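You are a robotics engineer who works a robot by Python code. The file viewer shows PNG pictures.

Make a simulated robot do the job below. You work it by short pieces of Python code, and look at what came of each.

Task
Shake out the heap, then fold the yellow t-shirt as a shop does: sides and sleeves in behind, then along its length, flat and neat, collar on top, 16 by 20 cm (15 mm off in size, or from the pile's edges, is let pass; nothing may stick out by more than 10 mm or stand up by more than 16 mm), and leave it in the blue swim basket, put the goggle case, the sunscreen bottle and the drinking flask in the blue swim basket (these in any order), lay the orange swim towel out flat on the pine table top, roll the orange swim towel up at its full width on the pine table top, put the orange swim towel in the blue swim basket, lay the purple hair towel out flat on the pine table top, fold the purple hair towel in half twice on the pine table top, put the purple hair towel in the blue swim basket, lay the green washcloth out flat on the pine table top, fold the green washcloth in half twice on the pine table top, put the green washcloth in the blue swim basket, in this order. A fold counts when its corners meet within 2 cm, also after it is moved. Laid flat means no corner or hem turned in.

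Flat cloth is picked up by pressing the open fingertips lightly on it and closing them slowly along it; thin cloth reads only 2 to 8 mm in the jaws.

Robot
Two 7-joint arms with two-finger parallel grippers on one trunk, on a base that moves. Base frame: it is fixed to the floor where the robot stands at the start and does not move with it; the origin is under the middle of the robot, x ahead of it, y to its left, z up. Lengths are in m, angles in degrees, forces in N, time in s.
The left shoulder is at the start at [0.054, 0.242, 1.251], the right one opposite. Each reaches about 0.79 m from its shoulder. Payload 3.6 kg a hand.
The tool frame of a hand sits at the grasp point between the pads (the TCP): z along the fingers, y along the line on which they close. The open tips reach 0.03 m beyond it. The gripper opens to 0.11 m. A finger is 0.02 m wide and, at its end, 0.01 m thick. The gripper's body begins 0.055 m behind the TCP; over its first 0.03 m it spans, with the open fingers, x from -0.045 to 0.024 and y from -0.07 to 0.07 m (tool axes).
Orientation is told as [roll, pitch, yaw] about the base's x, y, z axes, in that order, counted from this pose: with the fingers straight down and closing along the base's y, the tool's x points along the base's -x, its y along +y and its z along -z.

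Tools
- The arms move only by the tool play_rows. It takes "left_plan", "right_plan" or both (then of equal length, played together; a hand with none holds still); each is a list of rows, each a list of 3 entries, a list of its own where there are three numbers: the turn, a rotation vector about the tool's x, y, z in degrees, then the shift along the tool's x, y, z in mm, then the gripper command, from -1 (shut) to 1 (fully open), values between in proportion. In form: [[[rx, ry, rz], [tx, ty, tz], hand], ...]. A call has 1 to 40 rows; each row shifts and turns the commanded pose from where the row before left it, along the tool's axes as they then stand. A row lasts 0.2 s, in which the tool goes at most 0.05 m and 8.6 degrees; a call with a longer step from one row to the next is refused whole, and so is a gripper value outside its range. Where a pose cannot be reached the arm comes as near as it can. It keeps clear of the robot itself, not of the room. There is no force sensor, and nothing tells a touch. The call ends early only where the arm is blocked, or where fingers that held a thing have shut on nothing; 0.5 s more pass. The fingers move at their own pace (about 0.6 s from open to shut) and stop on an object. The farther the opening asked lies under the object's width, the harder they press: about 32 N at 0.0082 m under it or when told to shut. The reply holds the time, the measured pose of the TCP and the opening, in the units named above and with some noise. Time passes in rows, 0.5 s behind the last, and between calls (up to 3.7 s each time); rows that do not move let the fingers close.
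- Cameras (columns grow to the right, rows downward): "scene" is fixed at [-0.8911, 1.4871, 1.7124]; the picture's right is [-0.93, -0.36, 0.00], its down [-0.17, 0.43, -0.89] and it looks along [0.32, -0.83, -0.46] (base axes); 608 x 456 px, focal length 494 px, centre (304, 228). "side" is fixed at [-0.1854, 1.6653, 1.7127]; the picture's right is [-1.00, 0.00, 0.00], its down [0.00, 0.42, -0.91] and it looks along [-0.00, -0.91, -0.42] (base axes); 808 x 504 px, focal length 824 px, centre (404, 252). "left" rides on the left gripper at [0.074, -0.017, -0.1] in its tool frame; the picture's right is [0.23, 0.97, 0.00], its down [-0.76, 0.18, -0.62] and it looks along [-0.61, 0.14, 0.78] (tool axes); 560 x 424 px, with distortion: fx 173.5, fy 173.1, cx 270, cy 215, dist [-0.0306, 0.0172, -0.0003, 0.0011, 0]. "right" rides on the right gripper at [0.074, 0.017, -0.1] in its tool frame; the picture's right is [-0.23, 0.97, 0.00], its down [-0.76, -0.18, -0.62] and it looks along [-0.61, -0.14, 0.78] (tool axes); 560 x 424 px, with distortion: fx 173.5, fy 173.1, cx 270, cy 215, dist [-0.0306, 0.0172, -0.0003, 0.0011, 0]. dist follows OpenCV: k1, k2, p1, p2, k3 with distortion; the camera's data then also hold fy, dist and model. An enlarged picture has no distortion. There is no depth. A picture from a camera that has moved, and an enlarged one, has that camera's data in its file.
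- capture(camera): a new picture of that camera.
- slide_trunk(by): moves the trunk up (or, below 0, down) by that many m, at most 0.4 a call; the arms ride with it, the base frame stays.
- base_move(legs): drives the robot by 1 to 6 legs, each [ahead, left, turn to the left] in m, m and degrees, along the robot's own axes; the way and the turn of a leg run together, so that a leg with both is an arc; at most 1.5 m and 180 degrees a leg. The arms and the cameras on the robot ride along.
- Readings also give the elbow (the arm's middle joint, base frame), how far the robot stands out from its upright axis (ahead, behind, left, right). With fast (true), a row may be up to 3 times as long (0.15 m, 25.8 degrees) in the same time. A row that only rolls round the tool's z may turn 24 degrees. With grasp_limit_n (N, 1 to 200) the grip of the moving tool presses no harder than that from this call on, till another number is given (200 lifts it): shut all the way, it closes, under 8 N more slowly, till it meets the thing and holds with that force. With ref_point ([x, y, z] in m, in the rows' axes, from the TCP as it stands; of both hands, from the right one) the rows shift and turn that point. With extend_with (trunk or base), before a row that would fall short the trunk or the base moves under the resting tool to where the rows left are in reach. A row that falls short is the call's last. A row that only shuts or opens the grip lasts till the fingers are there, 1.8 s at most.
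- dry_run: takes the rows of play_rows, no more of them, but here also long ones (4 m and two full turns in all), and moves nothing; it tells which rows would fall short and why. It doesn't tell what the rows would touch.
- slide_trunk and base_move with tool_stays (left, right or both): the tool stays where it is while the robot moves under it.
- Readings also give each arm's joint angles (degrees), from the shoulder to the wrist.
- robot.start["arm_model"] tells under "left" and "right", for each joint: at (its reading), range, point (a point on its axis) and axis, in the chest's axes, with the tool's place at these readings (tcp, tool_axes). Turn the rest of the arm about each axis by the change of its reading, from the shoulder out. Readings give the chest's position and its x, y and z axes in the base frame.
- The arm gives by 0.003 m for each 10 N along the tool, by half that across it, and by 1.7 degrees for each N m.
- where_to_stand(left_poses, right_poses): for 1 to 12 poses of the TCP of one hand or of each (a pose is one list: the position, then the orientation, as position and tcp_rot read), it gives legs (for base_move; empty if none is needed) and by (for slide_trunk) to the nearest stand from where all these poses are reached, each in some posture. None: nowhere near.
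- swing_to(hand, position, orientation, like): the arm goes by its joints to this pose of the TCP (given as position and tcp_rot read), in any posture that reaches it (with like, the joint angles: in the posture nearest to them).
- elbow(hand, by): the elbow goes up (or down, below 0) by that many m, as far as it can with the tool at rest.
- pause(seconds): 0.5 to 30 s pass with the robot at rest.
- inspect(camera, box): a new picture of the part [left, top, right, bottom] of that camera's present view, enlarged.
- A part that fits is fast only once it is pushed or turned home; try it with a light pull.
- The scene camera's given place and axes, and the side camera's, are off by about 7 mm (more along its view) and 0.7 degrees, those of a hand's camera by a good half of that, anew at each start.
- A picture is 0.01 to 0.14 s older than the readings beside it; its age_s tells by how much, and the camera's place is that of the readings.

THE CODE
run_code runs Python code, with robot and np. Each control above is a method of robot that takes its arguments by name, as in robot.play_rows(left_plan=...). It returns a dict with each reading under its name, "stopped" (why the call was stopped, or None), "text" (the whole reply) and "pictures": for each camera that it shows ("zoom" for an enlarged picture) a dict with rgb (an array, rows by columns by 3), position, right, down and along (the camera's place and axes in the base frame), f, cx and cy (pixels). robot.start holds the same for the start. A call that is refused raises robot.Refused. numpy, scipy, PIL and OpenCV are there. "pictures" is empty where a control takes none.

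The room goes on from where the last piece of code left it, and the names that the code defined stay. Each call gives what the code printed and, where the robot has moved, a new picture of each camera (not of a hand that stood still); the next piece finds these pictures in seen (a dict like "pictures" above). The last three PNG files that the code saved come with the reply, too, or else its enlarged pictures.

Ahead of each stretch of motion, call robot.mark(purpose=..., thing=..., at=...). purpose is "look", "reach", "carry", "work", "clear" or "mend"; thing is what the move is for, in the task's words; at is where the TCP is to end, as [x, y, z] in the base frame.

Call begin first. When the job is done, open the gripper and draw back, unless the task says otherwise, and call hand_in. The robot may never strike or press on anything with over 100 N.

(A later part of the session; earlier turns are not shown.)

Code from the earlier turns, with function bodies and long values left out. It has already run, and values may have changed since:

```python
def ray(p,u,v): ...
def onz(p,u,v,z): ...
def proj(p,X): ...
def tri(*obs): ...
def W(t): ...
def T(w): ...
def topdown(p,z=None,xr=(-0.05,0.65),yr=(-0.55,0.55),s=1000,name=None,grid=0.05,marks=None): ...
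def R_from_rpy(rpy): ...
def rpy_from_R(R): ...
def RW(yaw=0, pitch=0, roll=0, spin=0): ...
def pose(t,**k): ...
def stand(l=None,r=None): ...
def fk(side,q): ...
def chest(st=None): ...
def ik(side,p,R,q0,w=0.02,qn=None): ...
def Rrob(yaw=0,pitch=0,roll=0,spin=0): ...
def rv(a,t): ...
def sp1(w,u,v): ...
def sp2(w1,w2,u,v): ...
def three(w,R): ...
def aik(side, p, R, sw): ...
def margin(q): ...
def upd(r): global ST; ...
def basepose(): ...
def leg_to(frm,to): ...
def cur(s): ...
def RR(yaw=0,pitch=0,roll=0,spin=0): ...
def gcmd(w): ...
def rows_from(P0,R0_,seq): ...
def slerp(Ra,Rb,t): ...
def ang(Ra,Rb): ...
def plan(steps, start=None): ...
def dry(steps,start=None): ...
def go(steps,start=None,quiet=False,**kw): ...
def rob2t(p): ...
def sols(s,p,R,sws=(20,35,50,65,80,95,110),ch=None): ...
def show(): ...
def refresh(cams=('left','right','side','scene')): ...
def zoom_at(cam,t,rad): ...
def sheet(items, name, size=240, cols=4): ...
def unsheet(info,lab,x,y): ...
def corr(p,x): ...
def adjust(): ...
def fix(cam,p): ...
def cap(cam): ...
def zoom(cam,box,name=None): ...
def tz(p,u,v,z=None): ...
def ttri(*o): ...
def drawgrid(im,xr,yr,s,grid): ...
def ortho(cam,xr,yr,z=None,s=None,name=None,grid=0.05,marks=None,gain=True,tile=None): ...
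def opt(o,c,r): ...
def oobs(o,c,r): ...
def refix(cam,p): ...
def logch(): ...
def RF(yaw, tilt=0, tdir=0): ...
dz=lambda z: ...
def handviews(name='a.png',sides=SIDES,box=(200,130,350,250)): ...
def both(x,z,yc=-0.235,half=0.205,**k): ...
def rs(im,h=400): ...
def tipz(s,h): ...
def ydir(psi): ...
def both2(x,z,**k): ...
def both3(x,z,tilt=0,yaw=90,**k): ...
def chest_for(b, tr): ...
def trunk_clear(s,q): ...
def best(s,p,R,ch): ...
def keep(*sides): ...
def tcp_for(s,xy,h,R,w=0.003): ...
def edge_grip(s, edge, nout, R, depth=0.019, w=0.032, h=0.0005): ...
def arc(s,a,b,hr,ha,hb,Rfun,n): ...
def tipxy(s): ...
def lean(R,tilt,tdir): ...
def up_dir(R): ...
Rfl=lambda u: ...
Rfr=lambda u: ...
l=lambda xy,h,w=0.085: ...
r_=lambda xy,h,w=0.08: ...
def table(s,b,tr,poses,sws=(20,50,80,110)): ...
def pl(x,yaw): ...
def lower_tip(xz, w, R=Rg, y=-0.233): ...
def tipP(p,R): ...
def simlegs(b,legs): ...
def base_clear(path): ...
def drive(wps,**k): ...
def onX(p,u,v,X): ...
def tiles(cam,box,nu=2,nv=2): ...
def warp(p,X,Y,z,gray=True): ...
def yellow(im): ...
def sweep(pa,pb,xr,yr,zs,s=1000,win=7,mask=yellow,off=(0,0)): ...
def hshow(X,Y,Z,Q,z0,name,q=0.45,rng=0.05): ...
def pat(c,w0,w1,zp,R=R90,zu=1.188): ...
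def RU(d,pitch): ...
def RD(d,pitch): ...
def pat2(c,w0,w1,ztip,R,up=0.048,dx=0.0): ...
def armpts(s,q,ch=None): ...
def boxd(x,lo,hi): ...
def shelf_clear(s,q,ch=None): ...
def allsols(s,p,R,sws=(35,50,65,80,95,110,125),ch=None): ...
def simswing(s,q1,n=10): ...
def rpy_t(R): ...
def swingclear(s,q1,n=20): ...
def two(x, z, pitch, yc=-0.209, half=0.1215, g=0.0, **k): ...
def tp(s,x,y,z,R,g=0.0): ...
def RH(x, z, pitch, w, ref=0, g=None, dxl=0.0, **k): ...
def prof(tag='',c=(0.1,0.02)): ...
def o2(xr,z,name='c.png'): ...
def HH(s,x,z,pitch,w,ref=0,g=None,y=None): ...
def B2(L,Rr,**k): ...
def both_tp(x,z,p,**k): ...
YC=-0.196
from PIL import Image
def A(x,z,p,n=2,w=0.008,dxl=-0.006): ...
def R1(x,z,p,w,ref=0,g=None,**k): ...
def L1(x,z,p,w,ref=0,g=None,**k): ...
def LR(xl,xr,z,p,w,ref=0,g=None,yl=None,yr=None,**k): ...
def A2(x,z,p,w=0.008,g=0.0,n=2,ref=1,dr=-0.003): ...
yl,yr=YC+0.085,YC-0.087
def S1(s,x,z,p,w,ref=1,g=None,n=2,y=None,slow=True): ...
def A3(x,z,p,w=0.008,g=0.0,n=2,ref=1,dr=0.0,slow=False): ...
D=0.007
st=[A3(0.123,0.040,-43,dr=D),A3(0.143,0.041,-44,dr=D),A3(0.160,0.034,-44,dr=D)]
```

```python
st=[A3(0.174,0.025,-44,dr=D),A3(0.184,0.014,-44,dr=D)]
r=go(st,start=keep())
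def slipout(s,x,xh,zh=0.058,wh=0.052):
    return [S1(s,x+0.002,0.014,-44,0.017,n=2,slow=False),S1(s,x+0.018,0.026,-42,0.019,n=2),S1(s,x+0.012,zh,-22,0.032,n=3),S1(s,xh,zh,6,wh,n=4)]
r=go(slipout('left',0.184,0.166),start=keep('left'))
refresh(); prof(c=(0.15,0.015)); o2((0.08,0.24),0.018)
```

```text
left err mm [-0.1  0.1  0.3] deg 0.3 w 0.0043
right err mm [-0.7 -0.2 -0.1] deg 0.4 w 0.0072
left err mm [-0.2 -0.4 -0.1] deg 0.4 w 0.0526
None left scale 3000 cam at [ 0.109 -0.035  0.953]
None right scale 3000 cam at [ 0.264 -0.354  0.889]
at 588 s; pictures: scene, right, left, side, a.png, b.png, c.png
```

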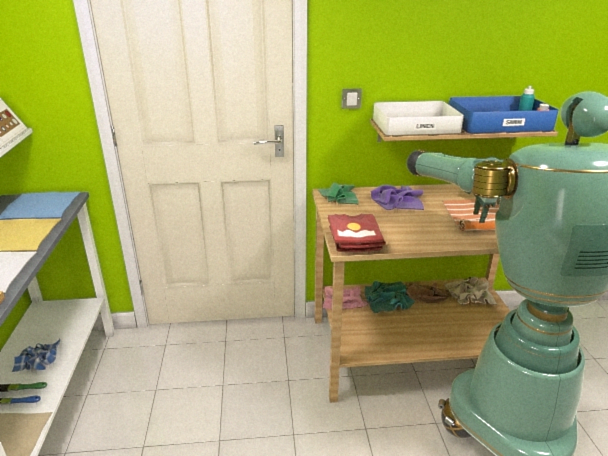

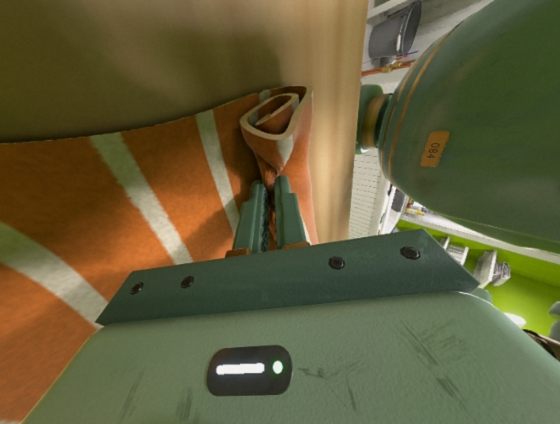

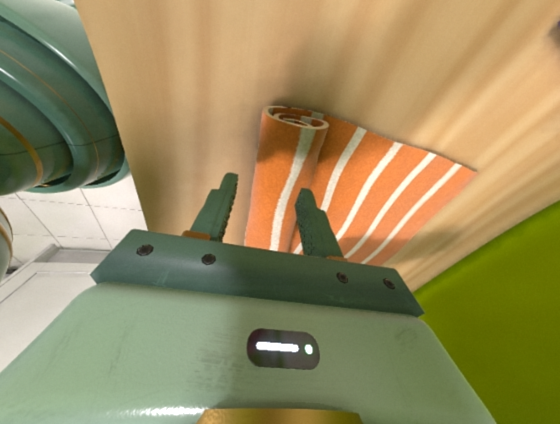

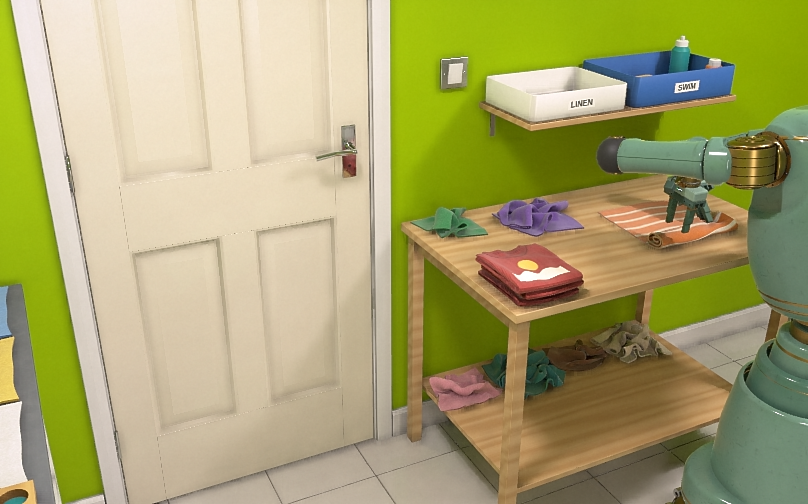

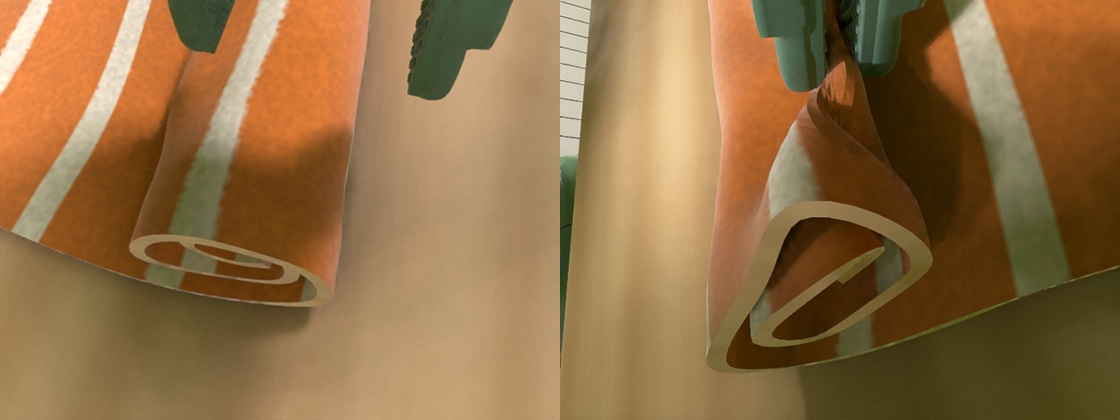

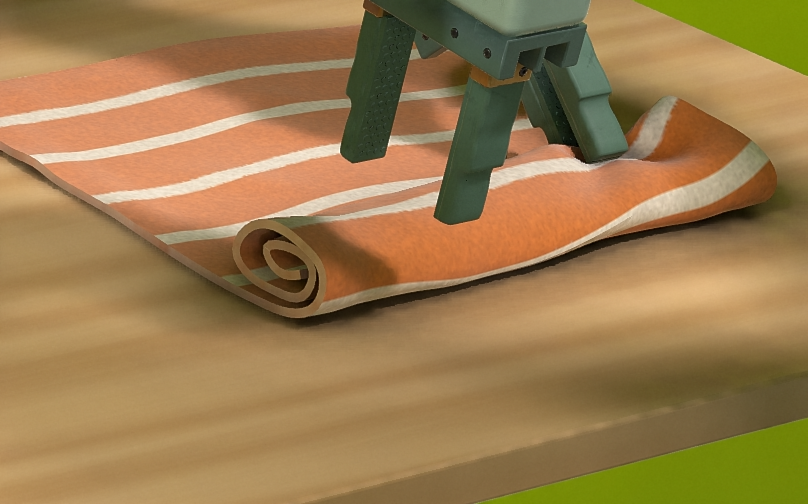

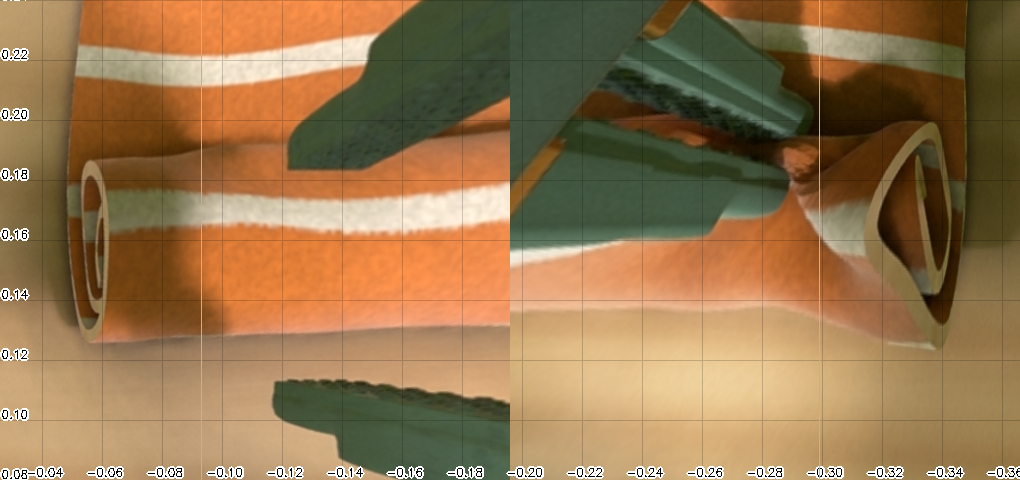

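```python
yl=YC+0.094
r=go([S1('left',0.160,0.040,11,0.050,n=2),S1('left',0.160,0.0165,14,0.050,n=3)],start=keep('left'))
st=slipout('right',0.191,0.168)
yr=YC-0.102
st[-1]=S1('right',0.168,0.06,6,0.052,n=4)
r=go(st,start=keep('right'))
refresh(); prof(c=(0.16,0.015)); o2((0.08,0.24),0.018)
```

```text
left err mm [-0.4 -0.1  0.7] deg 0.4 w 0.0497
right err mm [-0.7  0.1 -0.1] deg 0.3 w 0.0518
None left scale 3000 cam at [ 0.087 -0.025  0.903]
None right scale 3000 cam at [ 0.114 -0.368  0.951]
at 592 s; pictures: scene, right, left, side, a.png, b.png, c.png
```

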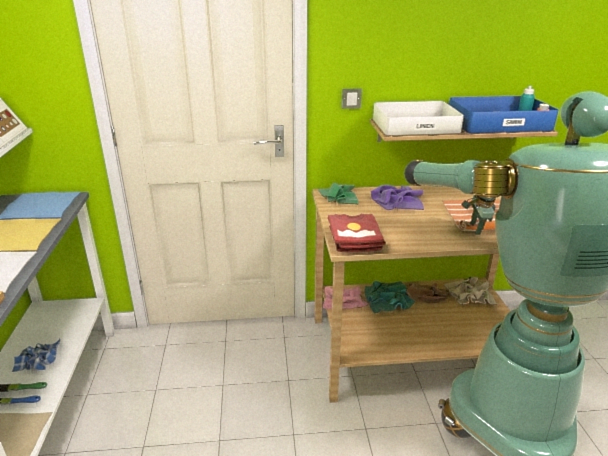

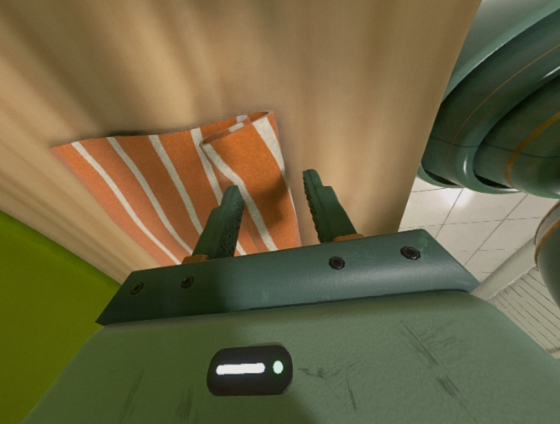

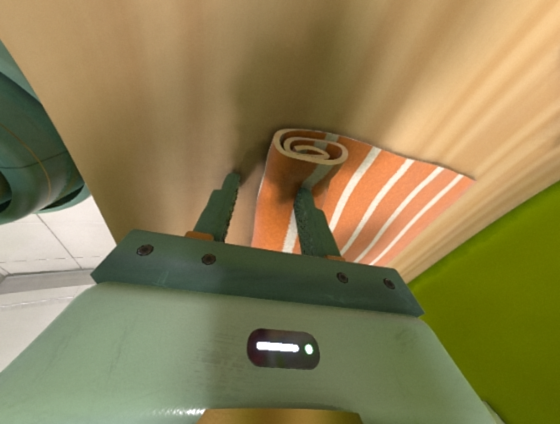

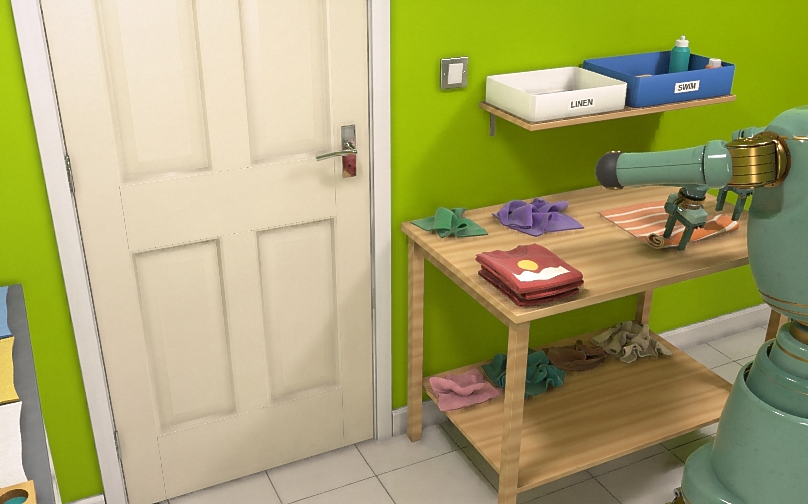

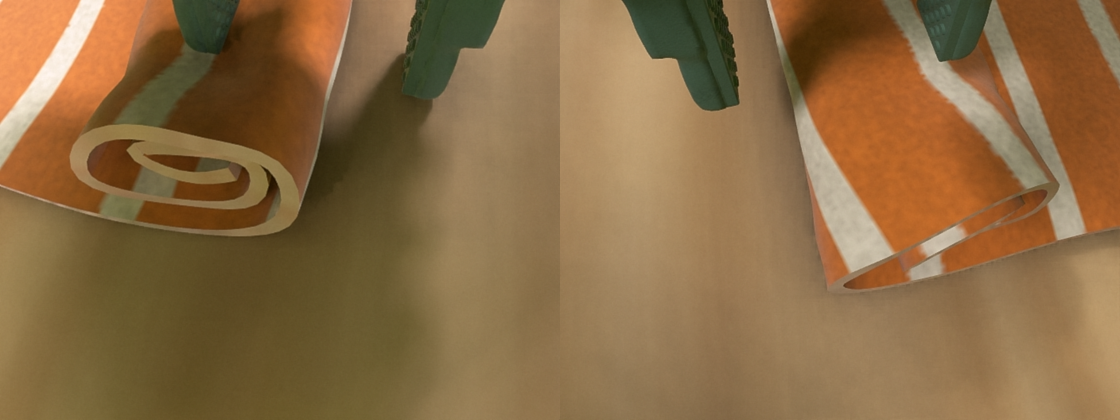

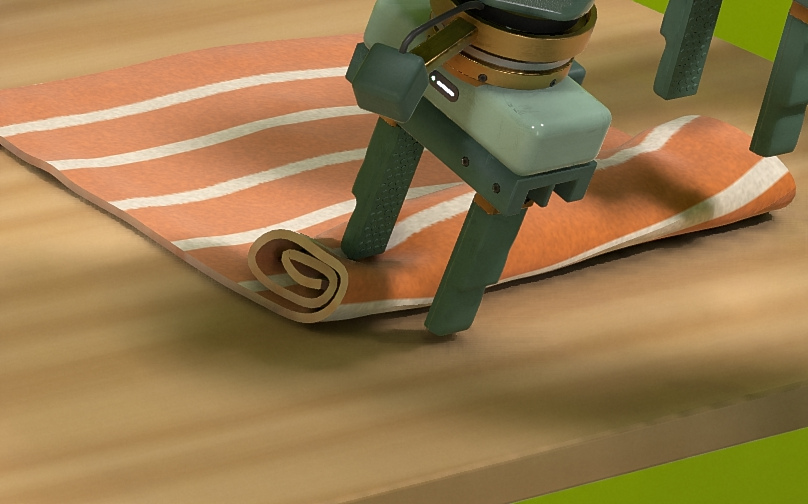

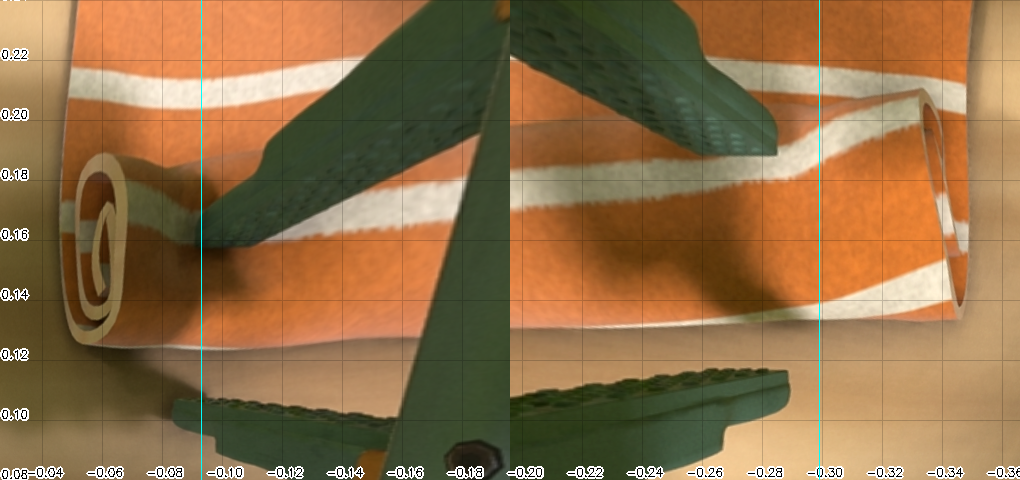

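```python
r=go([S1('right',0.173,0.040,11,0.054,n=2),S1('right',0.173,0.0165,14,0.054,n=3)],start=keep('right'))
D=0.013
st=[A3(0.160,0.014,13,w=0.050,g=None,n=1,dr=D),A3(0.160,0.0115,13,w=0.006,g=0.0,n=8,dr=D,slow=True),A3(0.160,0.0115,13,w=0.008,n=1,dr=D),
    A3(0.157,0.023,-4,dr=D),A3(0.136,0.032,-25,n=3,dr=D),A3(0.098,0.038,-42,n=3,dr=D),A3(0.112,0.045,-43,dr=D),A3(0.136,0.047,-44,dr=D),A3(0.158,0.040,-44,dr=D)]
r=go(st,start=keep())
prof(c=(0.14,0.02))
```

```text
right err mm [-0.5  0.3  0.6] deg 0.3 w 0.0547
left err mm [ 0.2 -0.6 -0.3] deg 0.3 w 0.0079
right err mm [-0.1 -0.1 -0.7] deg 0.5 w 0.0079
at 599 s; pictures: scene, right, left, side, a.png, b.png
```

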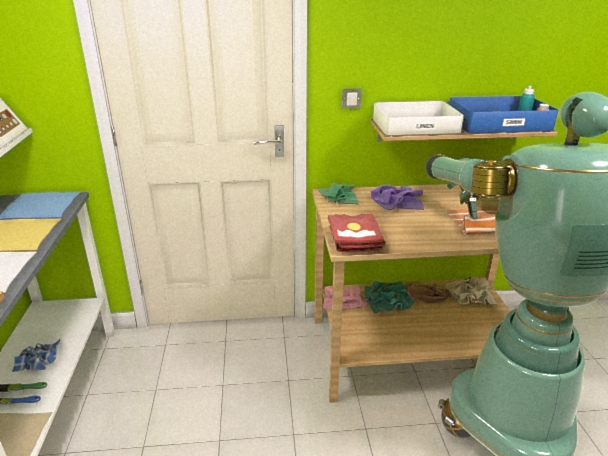

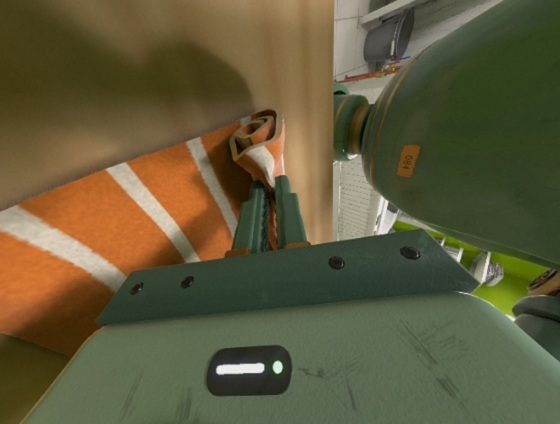

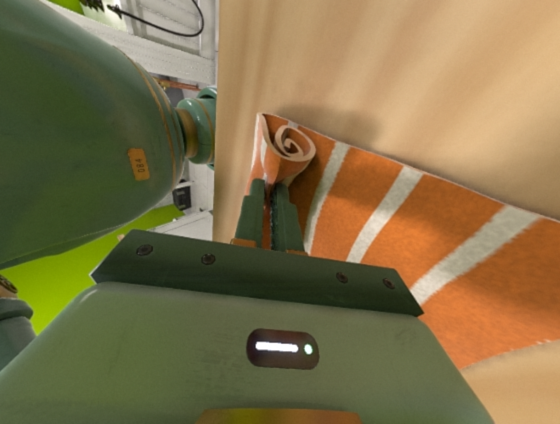

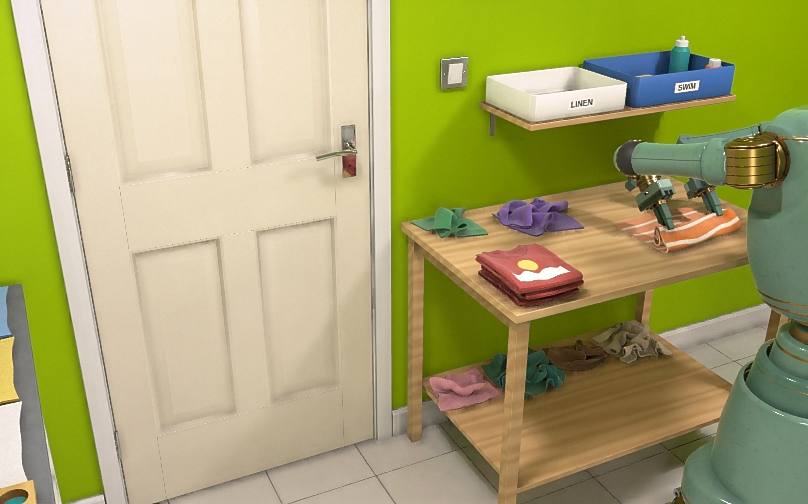

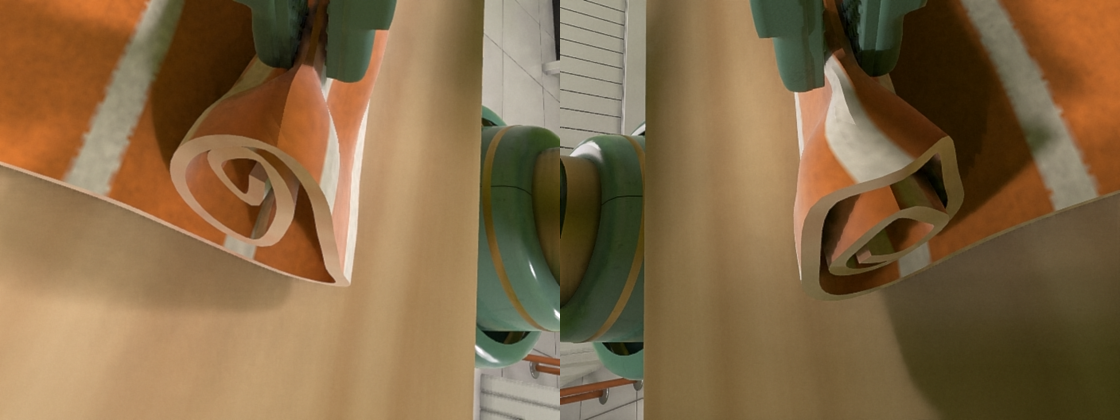

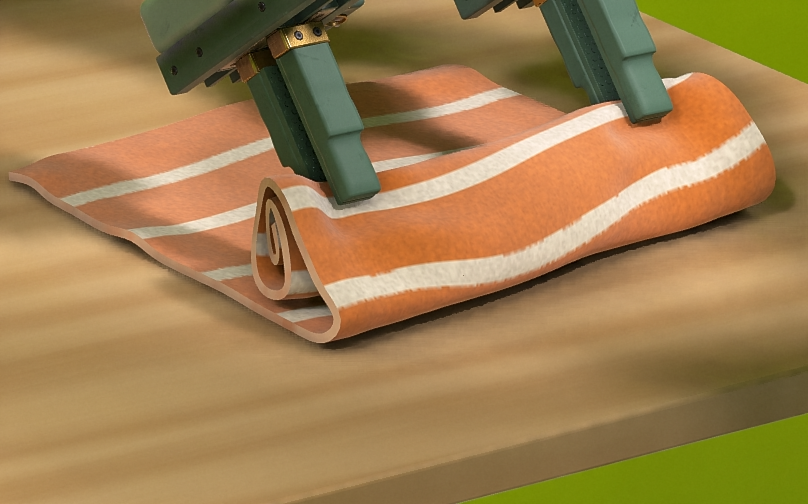

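```python
o2((0.07,0.25),0.004)
a=robot.inspect(camera='side',box=[640,205,700,255])['pictures']['zoom']['rgb']
Image.fromarray(a).save('a.png')
```

```text
None left scale 3000 cam at [ 0.232 -0.026  0.917]
None right scale 3000 cam at [ 0.245 -0.369  0.914]
at 599 s; pictures: c.png, a.png
```

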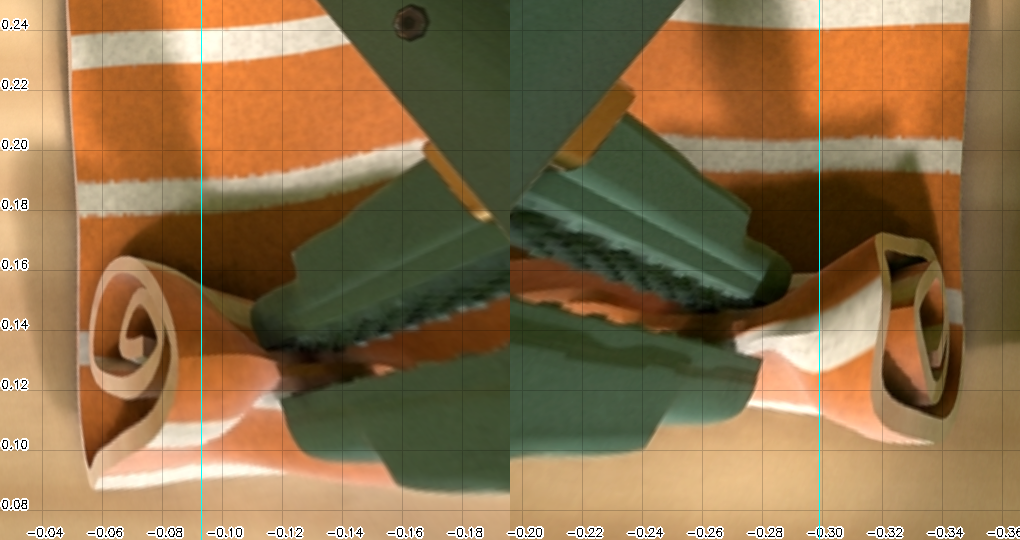

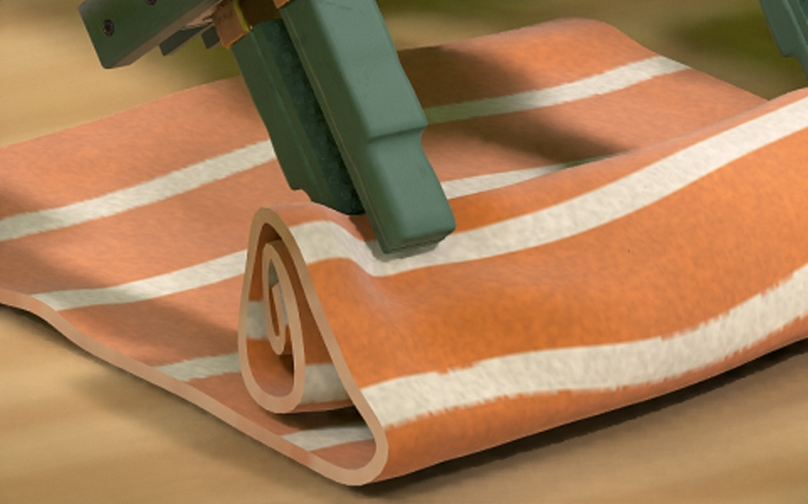

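```python
st=[A3(0.138,0.041,-44,dr=0.028,n=2),A3(0.140,0.034,-44,dr=0.028,n=1),A3(0.155,0.026,-44,dr=0.024,n=2),A3(0.165,0.015,-44,dr=0.021,n=2)]
r=go(st,start=keep())
prof(c=(0.14,0.02))
```

```text
left err mm [-0.7 -0.1  0.8] deg 0.4 w 0.0079
right err mm [-1.2  0.   0.7] deg 0.6 w 0.0079
at 601 s; pictures: scene, right, left, side, a.png, b.png
```

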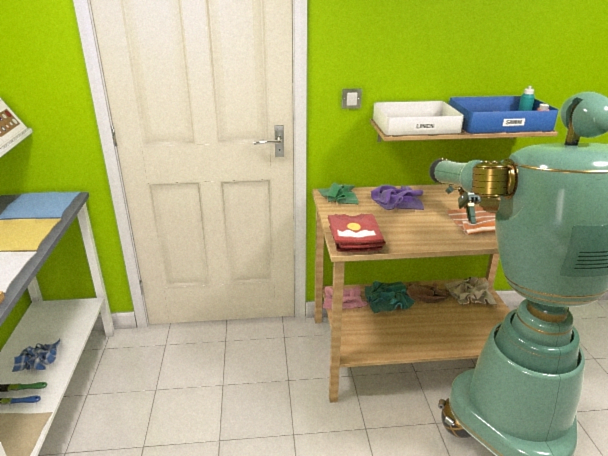

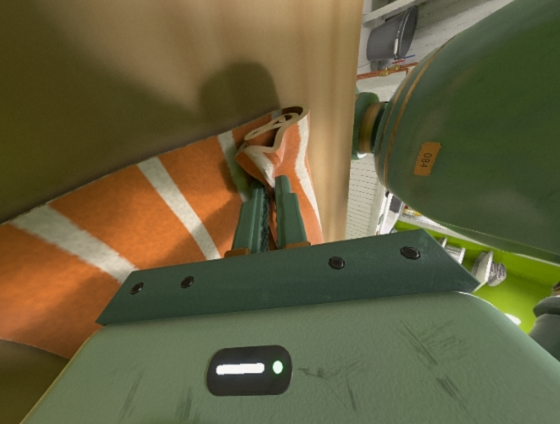

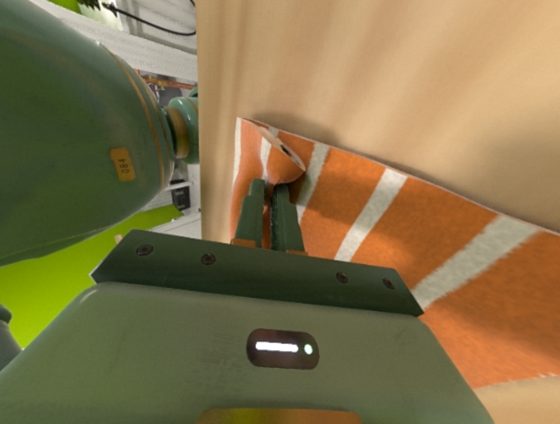

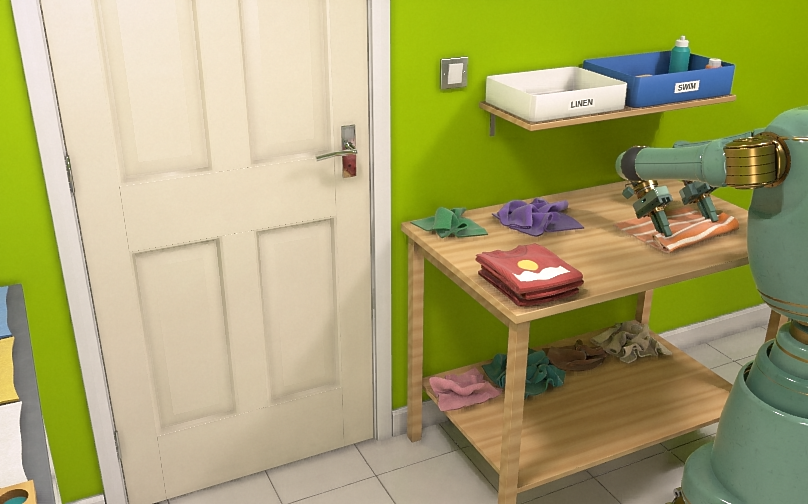

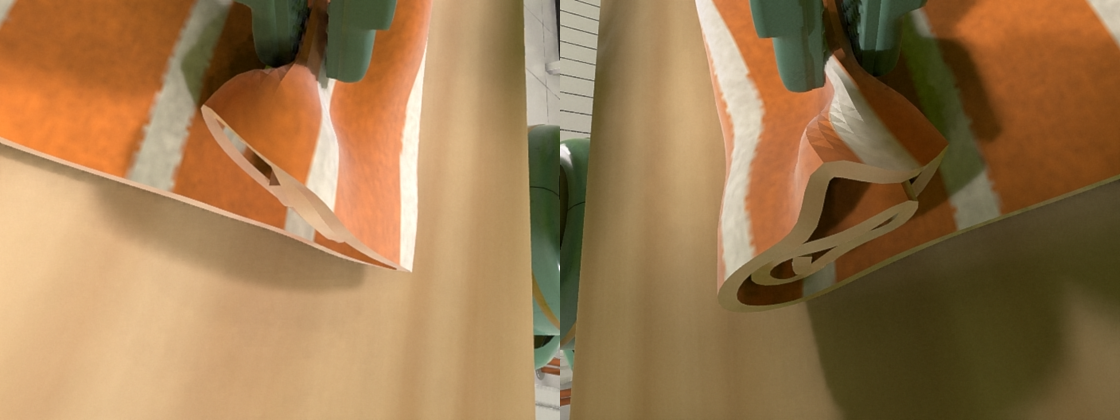

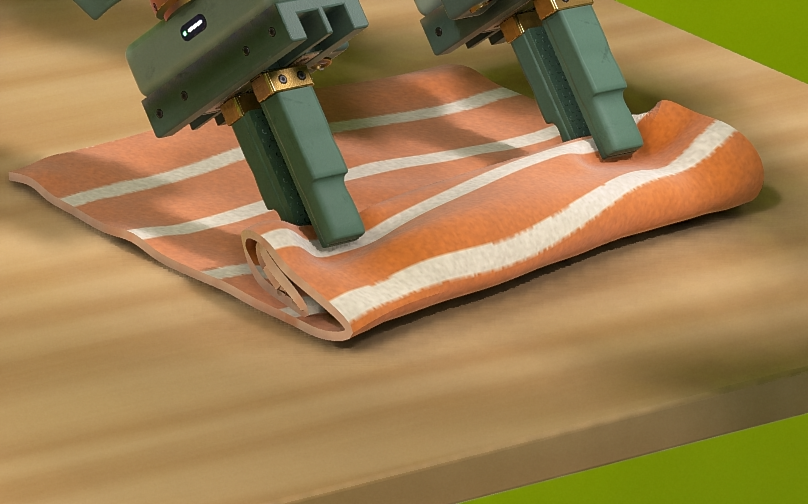

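```python
def slipout(s,x,xh,zh=0.062,wh=0.056,z=0.015):
    return [S1(s,x+0.000,z+0.006,-44,0.024,ref=0,n=2),S1(s,x+0.022,z+0.020,-42,0.026,ref=0,n=2),S1(s,x+0.018,zh,-22,0.036,n=3),S1(s,xh,zh,6,wh,n=4)]
r=go(slipout('left',0.165,0.145),start=keep('left'))
refresh(); prof(c=(0.14,0.015)); o2((0.07,0.23),0.02)
```

```text
left err mm [-0.1  0.6 -0.2] deg 0.2 w 0.0562
None left scale 3000 cam at [ 0.086 -0.025  0.956]
None right scale 3000 cam at [ 0.26  -0.369  0.889]
at 603 s; pictures: scene, left, side, a.png, b.png, c.png
```

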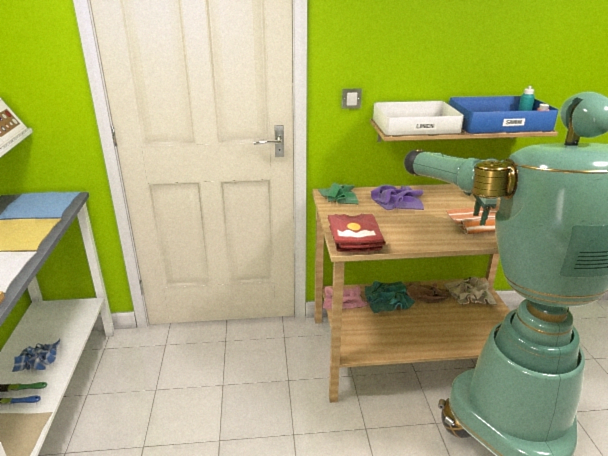

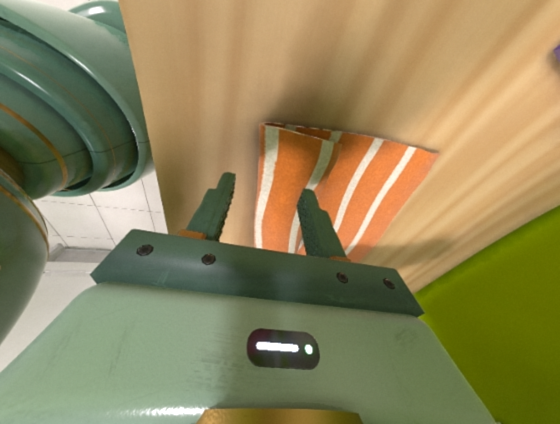

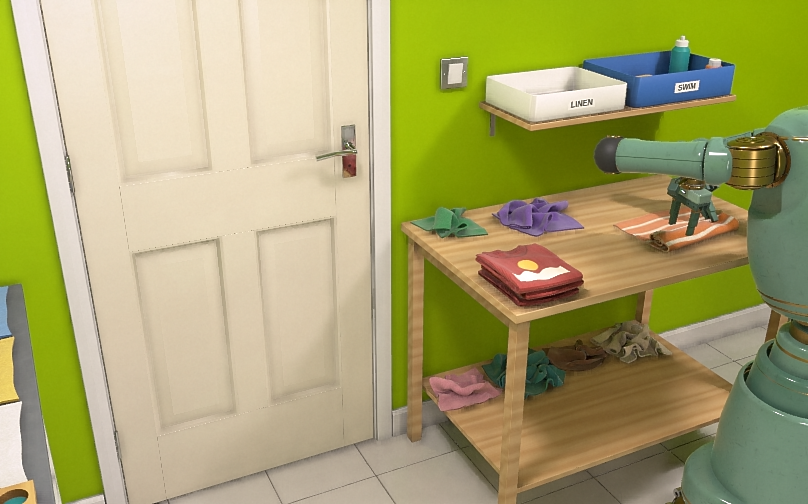

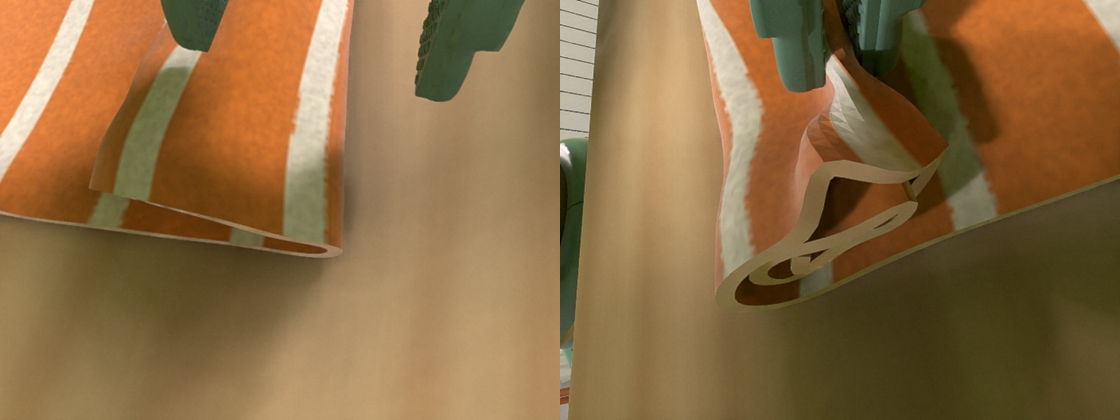

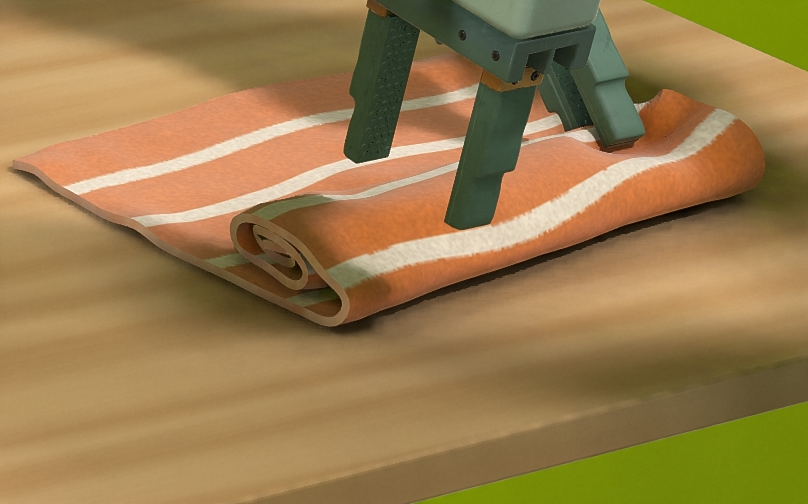

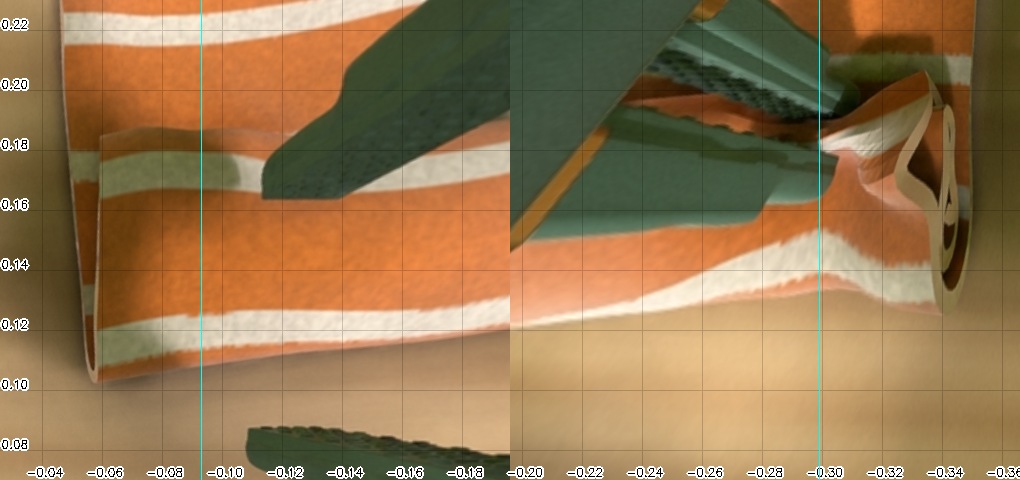

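```python
r=go([S1('left',0.162,0.042,3,0.044,n=2),S1('left',0.162,0.020,3,0.044,n=3)],start=keep('left'))
r=go(slipout('right',0.186,0.178,wh=0.05),start=keep('right'))
refresh(); prof(c=(0.15,0.015)); o2((0.08,0.24),0.02)
```

```text
left err mm [-0.4  0.3  0.8] deg 0.3 w 0.0443
right err mm [-0.8 -0.   0.2] deg 0.3 w 0.05
None left scale 3000 cam at [ 0.116 -0.025  0.918]
None right scale 3000 cam at [ 0.124 -0.368  0.954]
at 607 s; pictures: scene, right, left, side, a.png, b.png, c.png
```

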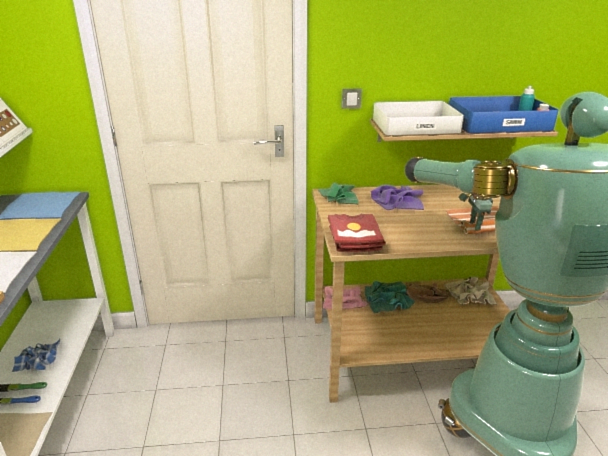

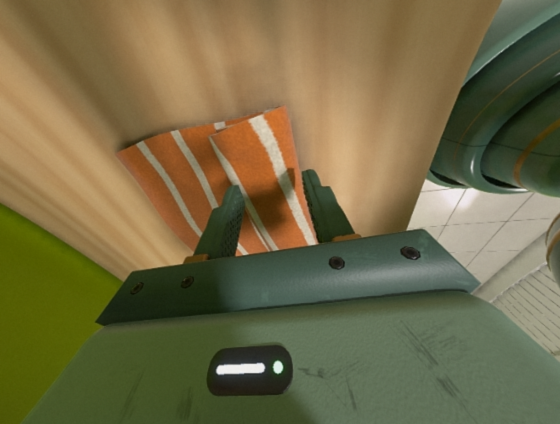

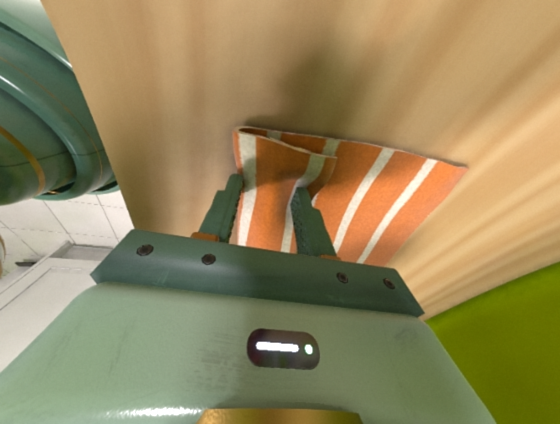

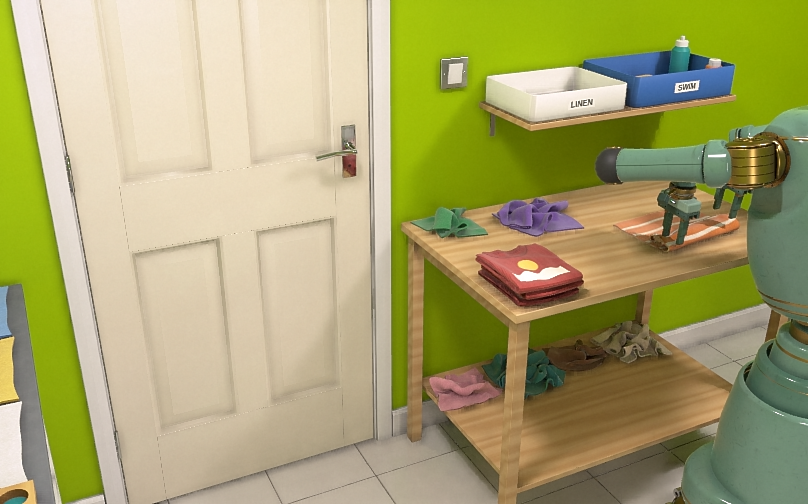

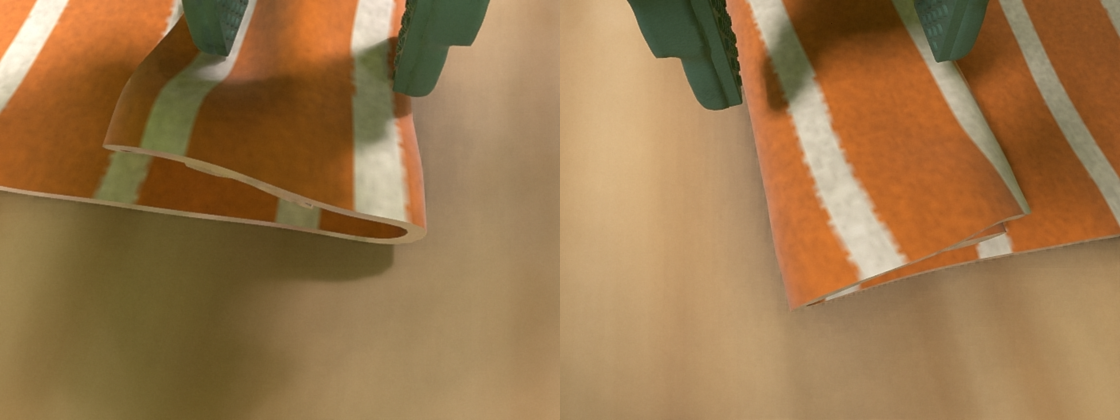

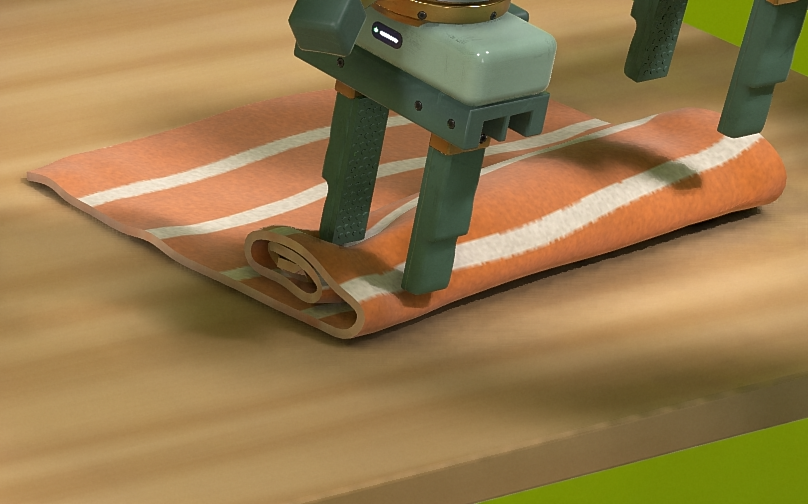

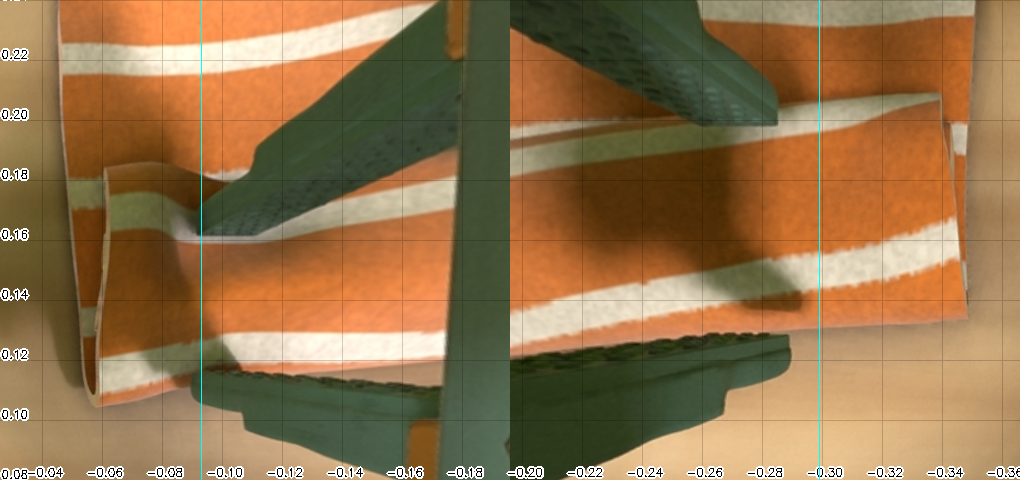

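```python
r=go([S1('right',0.184,0.042,8,0.056,n=2),S1('right',0.184,0.020,10,0.056,n=3)],start=keep('right'))
def A4(xl,xr,z,pl,pr=None,wl=0.010,wr=0.010,g=0.0,n=2,slow=False):
    pr=pl if pr is None else pr
    return dict(left=HH('left',xl,z,pl,wl,ref=1,g=g,y=yl),right=HH('right',xr,z,pr,wr,ref=1,g=g,y=yr),n=n,slow=slow)
st=[A4(0.162,0.184,0.016,5,10,0.044,0.054,g=None,n=1),A4(0.162,0.184,0.0135,8,10,0.006,0.006,n=8,slow=True),A4(0.162,0.184,0.0135,8,10,n=1),
    A4(0.158,0.178,0.024,-6),A4(0.138,0.153,0.032,-26,n=3),A4(0.112,0.120,0.038,-42,n=3)]
r=go(st,start=keep())
prof(c=(0.11,0.02)); o2((0.06,0.30),0.004)
```

```text
right err mm [-1.4  0.3 -0.4] deg 0.2 w 0.0562
left err mm [ 0.2 -0.2  0.6] deg 0.2 w 0.0115
right err mm [-0.9  0.1 -0.8] deg 0.4 w 0.013
None left scale 3000 cam at [ 0.182 -0.026  0.919]
None right scale 3000 cam at [ 0.188 -0.369  0.915]
at 613 s; pictures: scene, right, left, side, a.png, b.png, c.png
```

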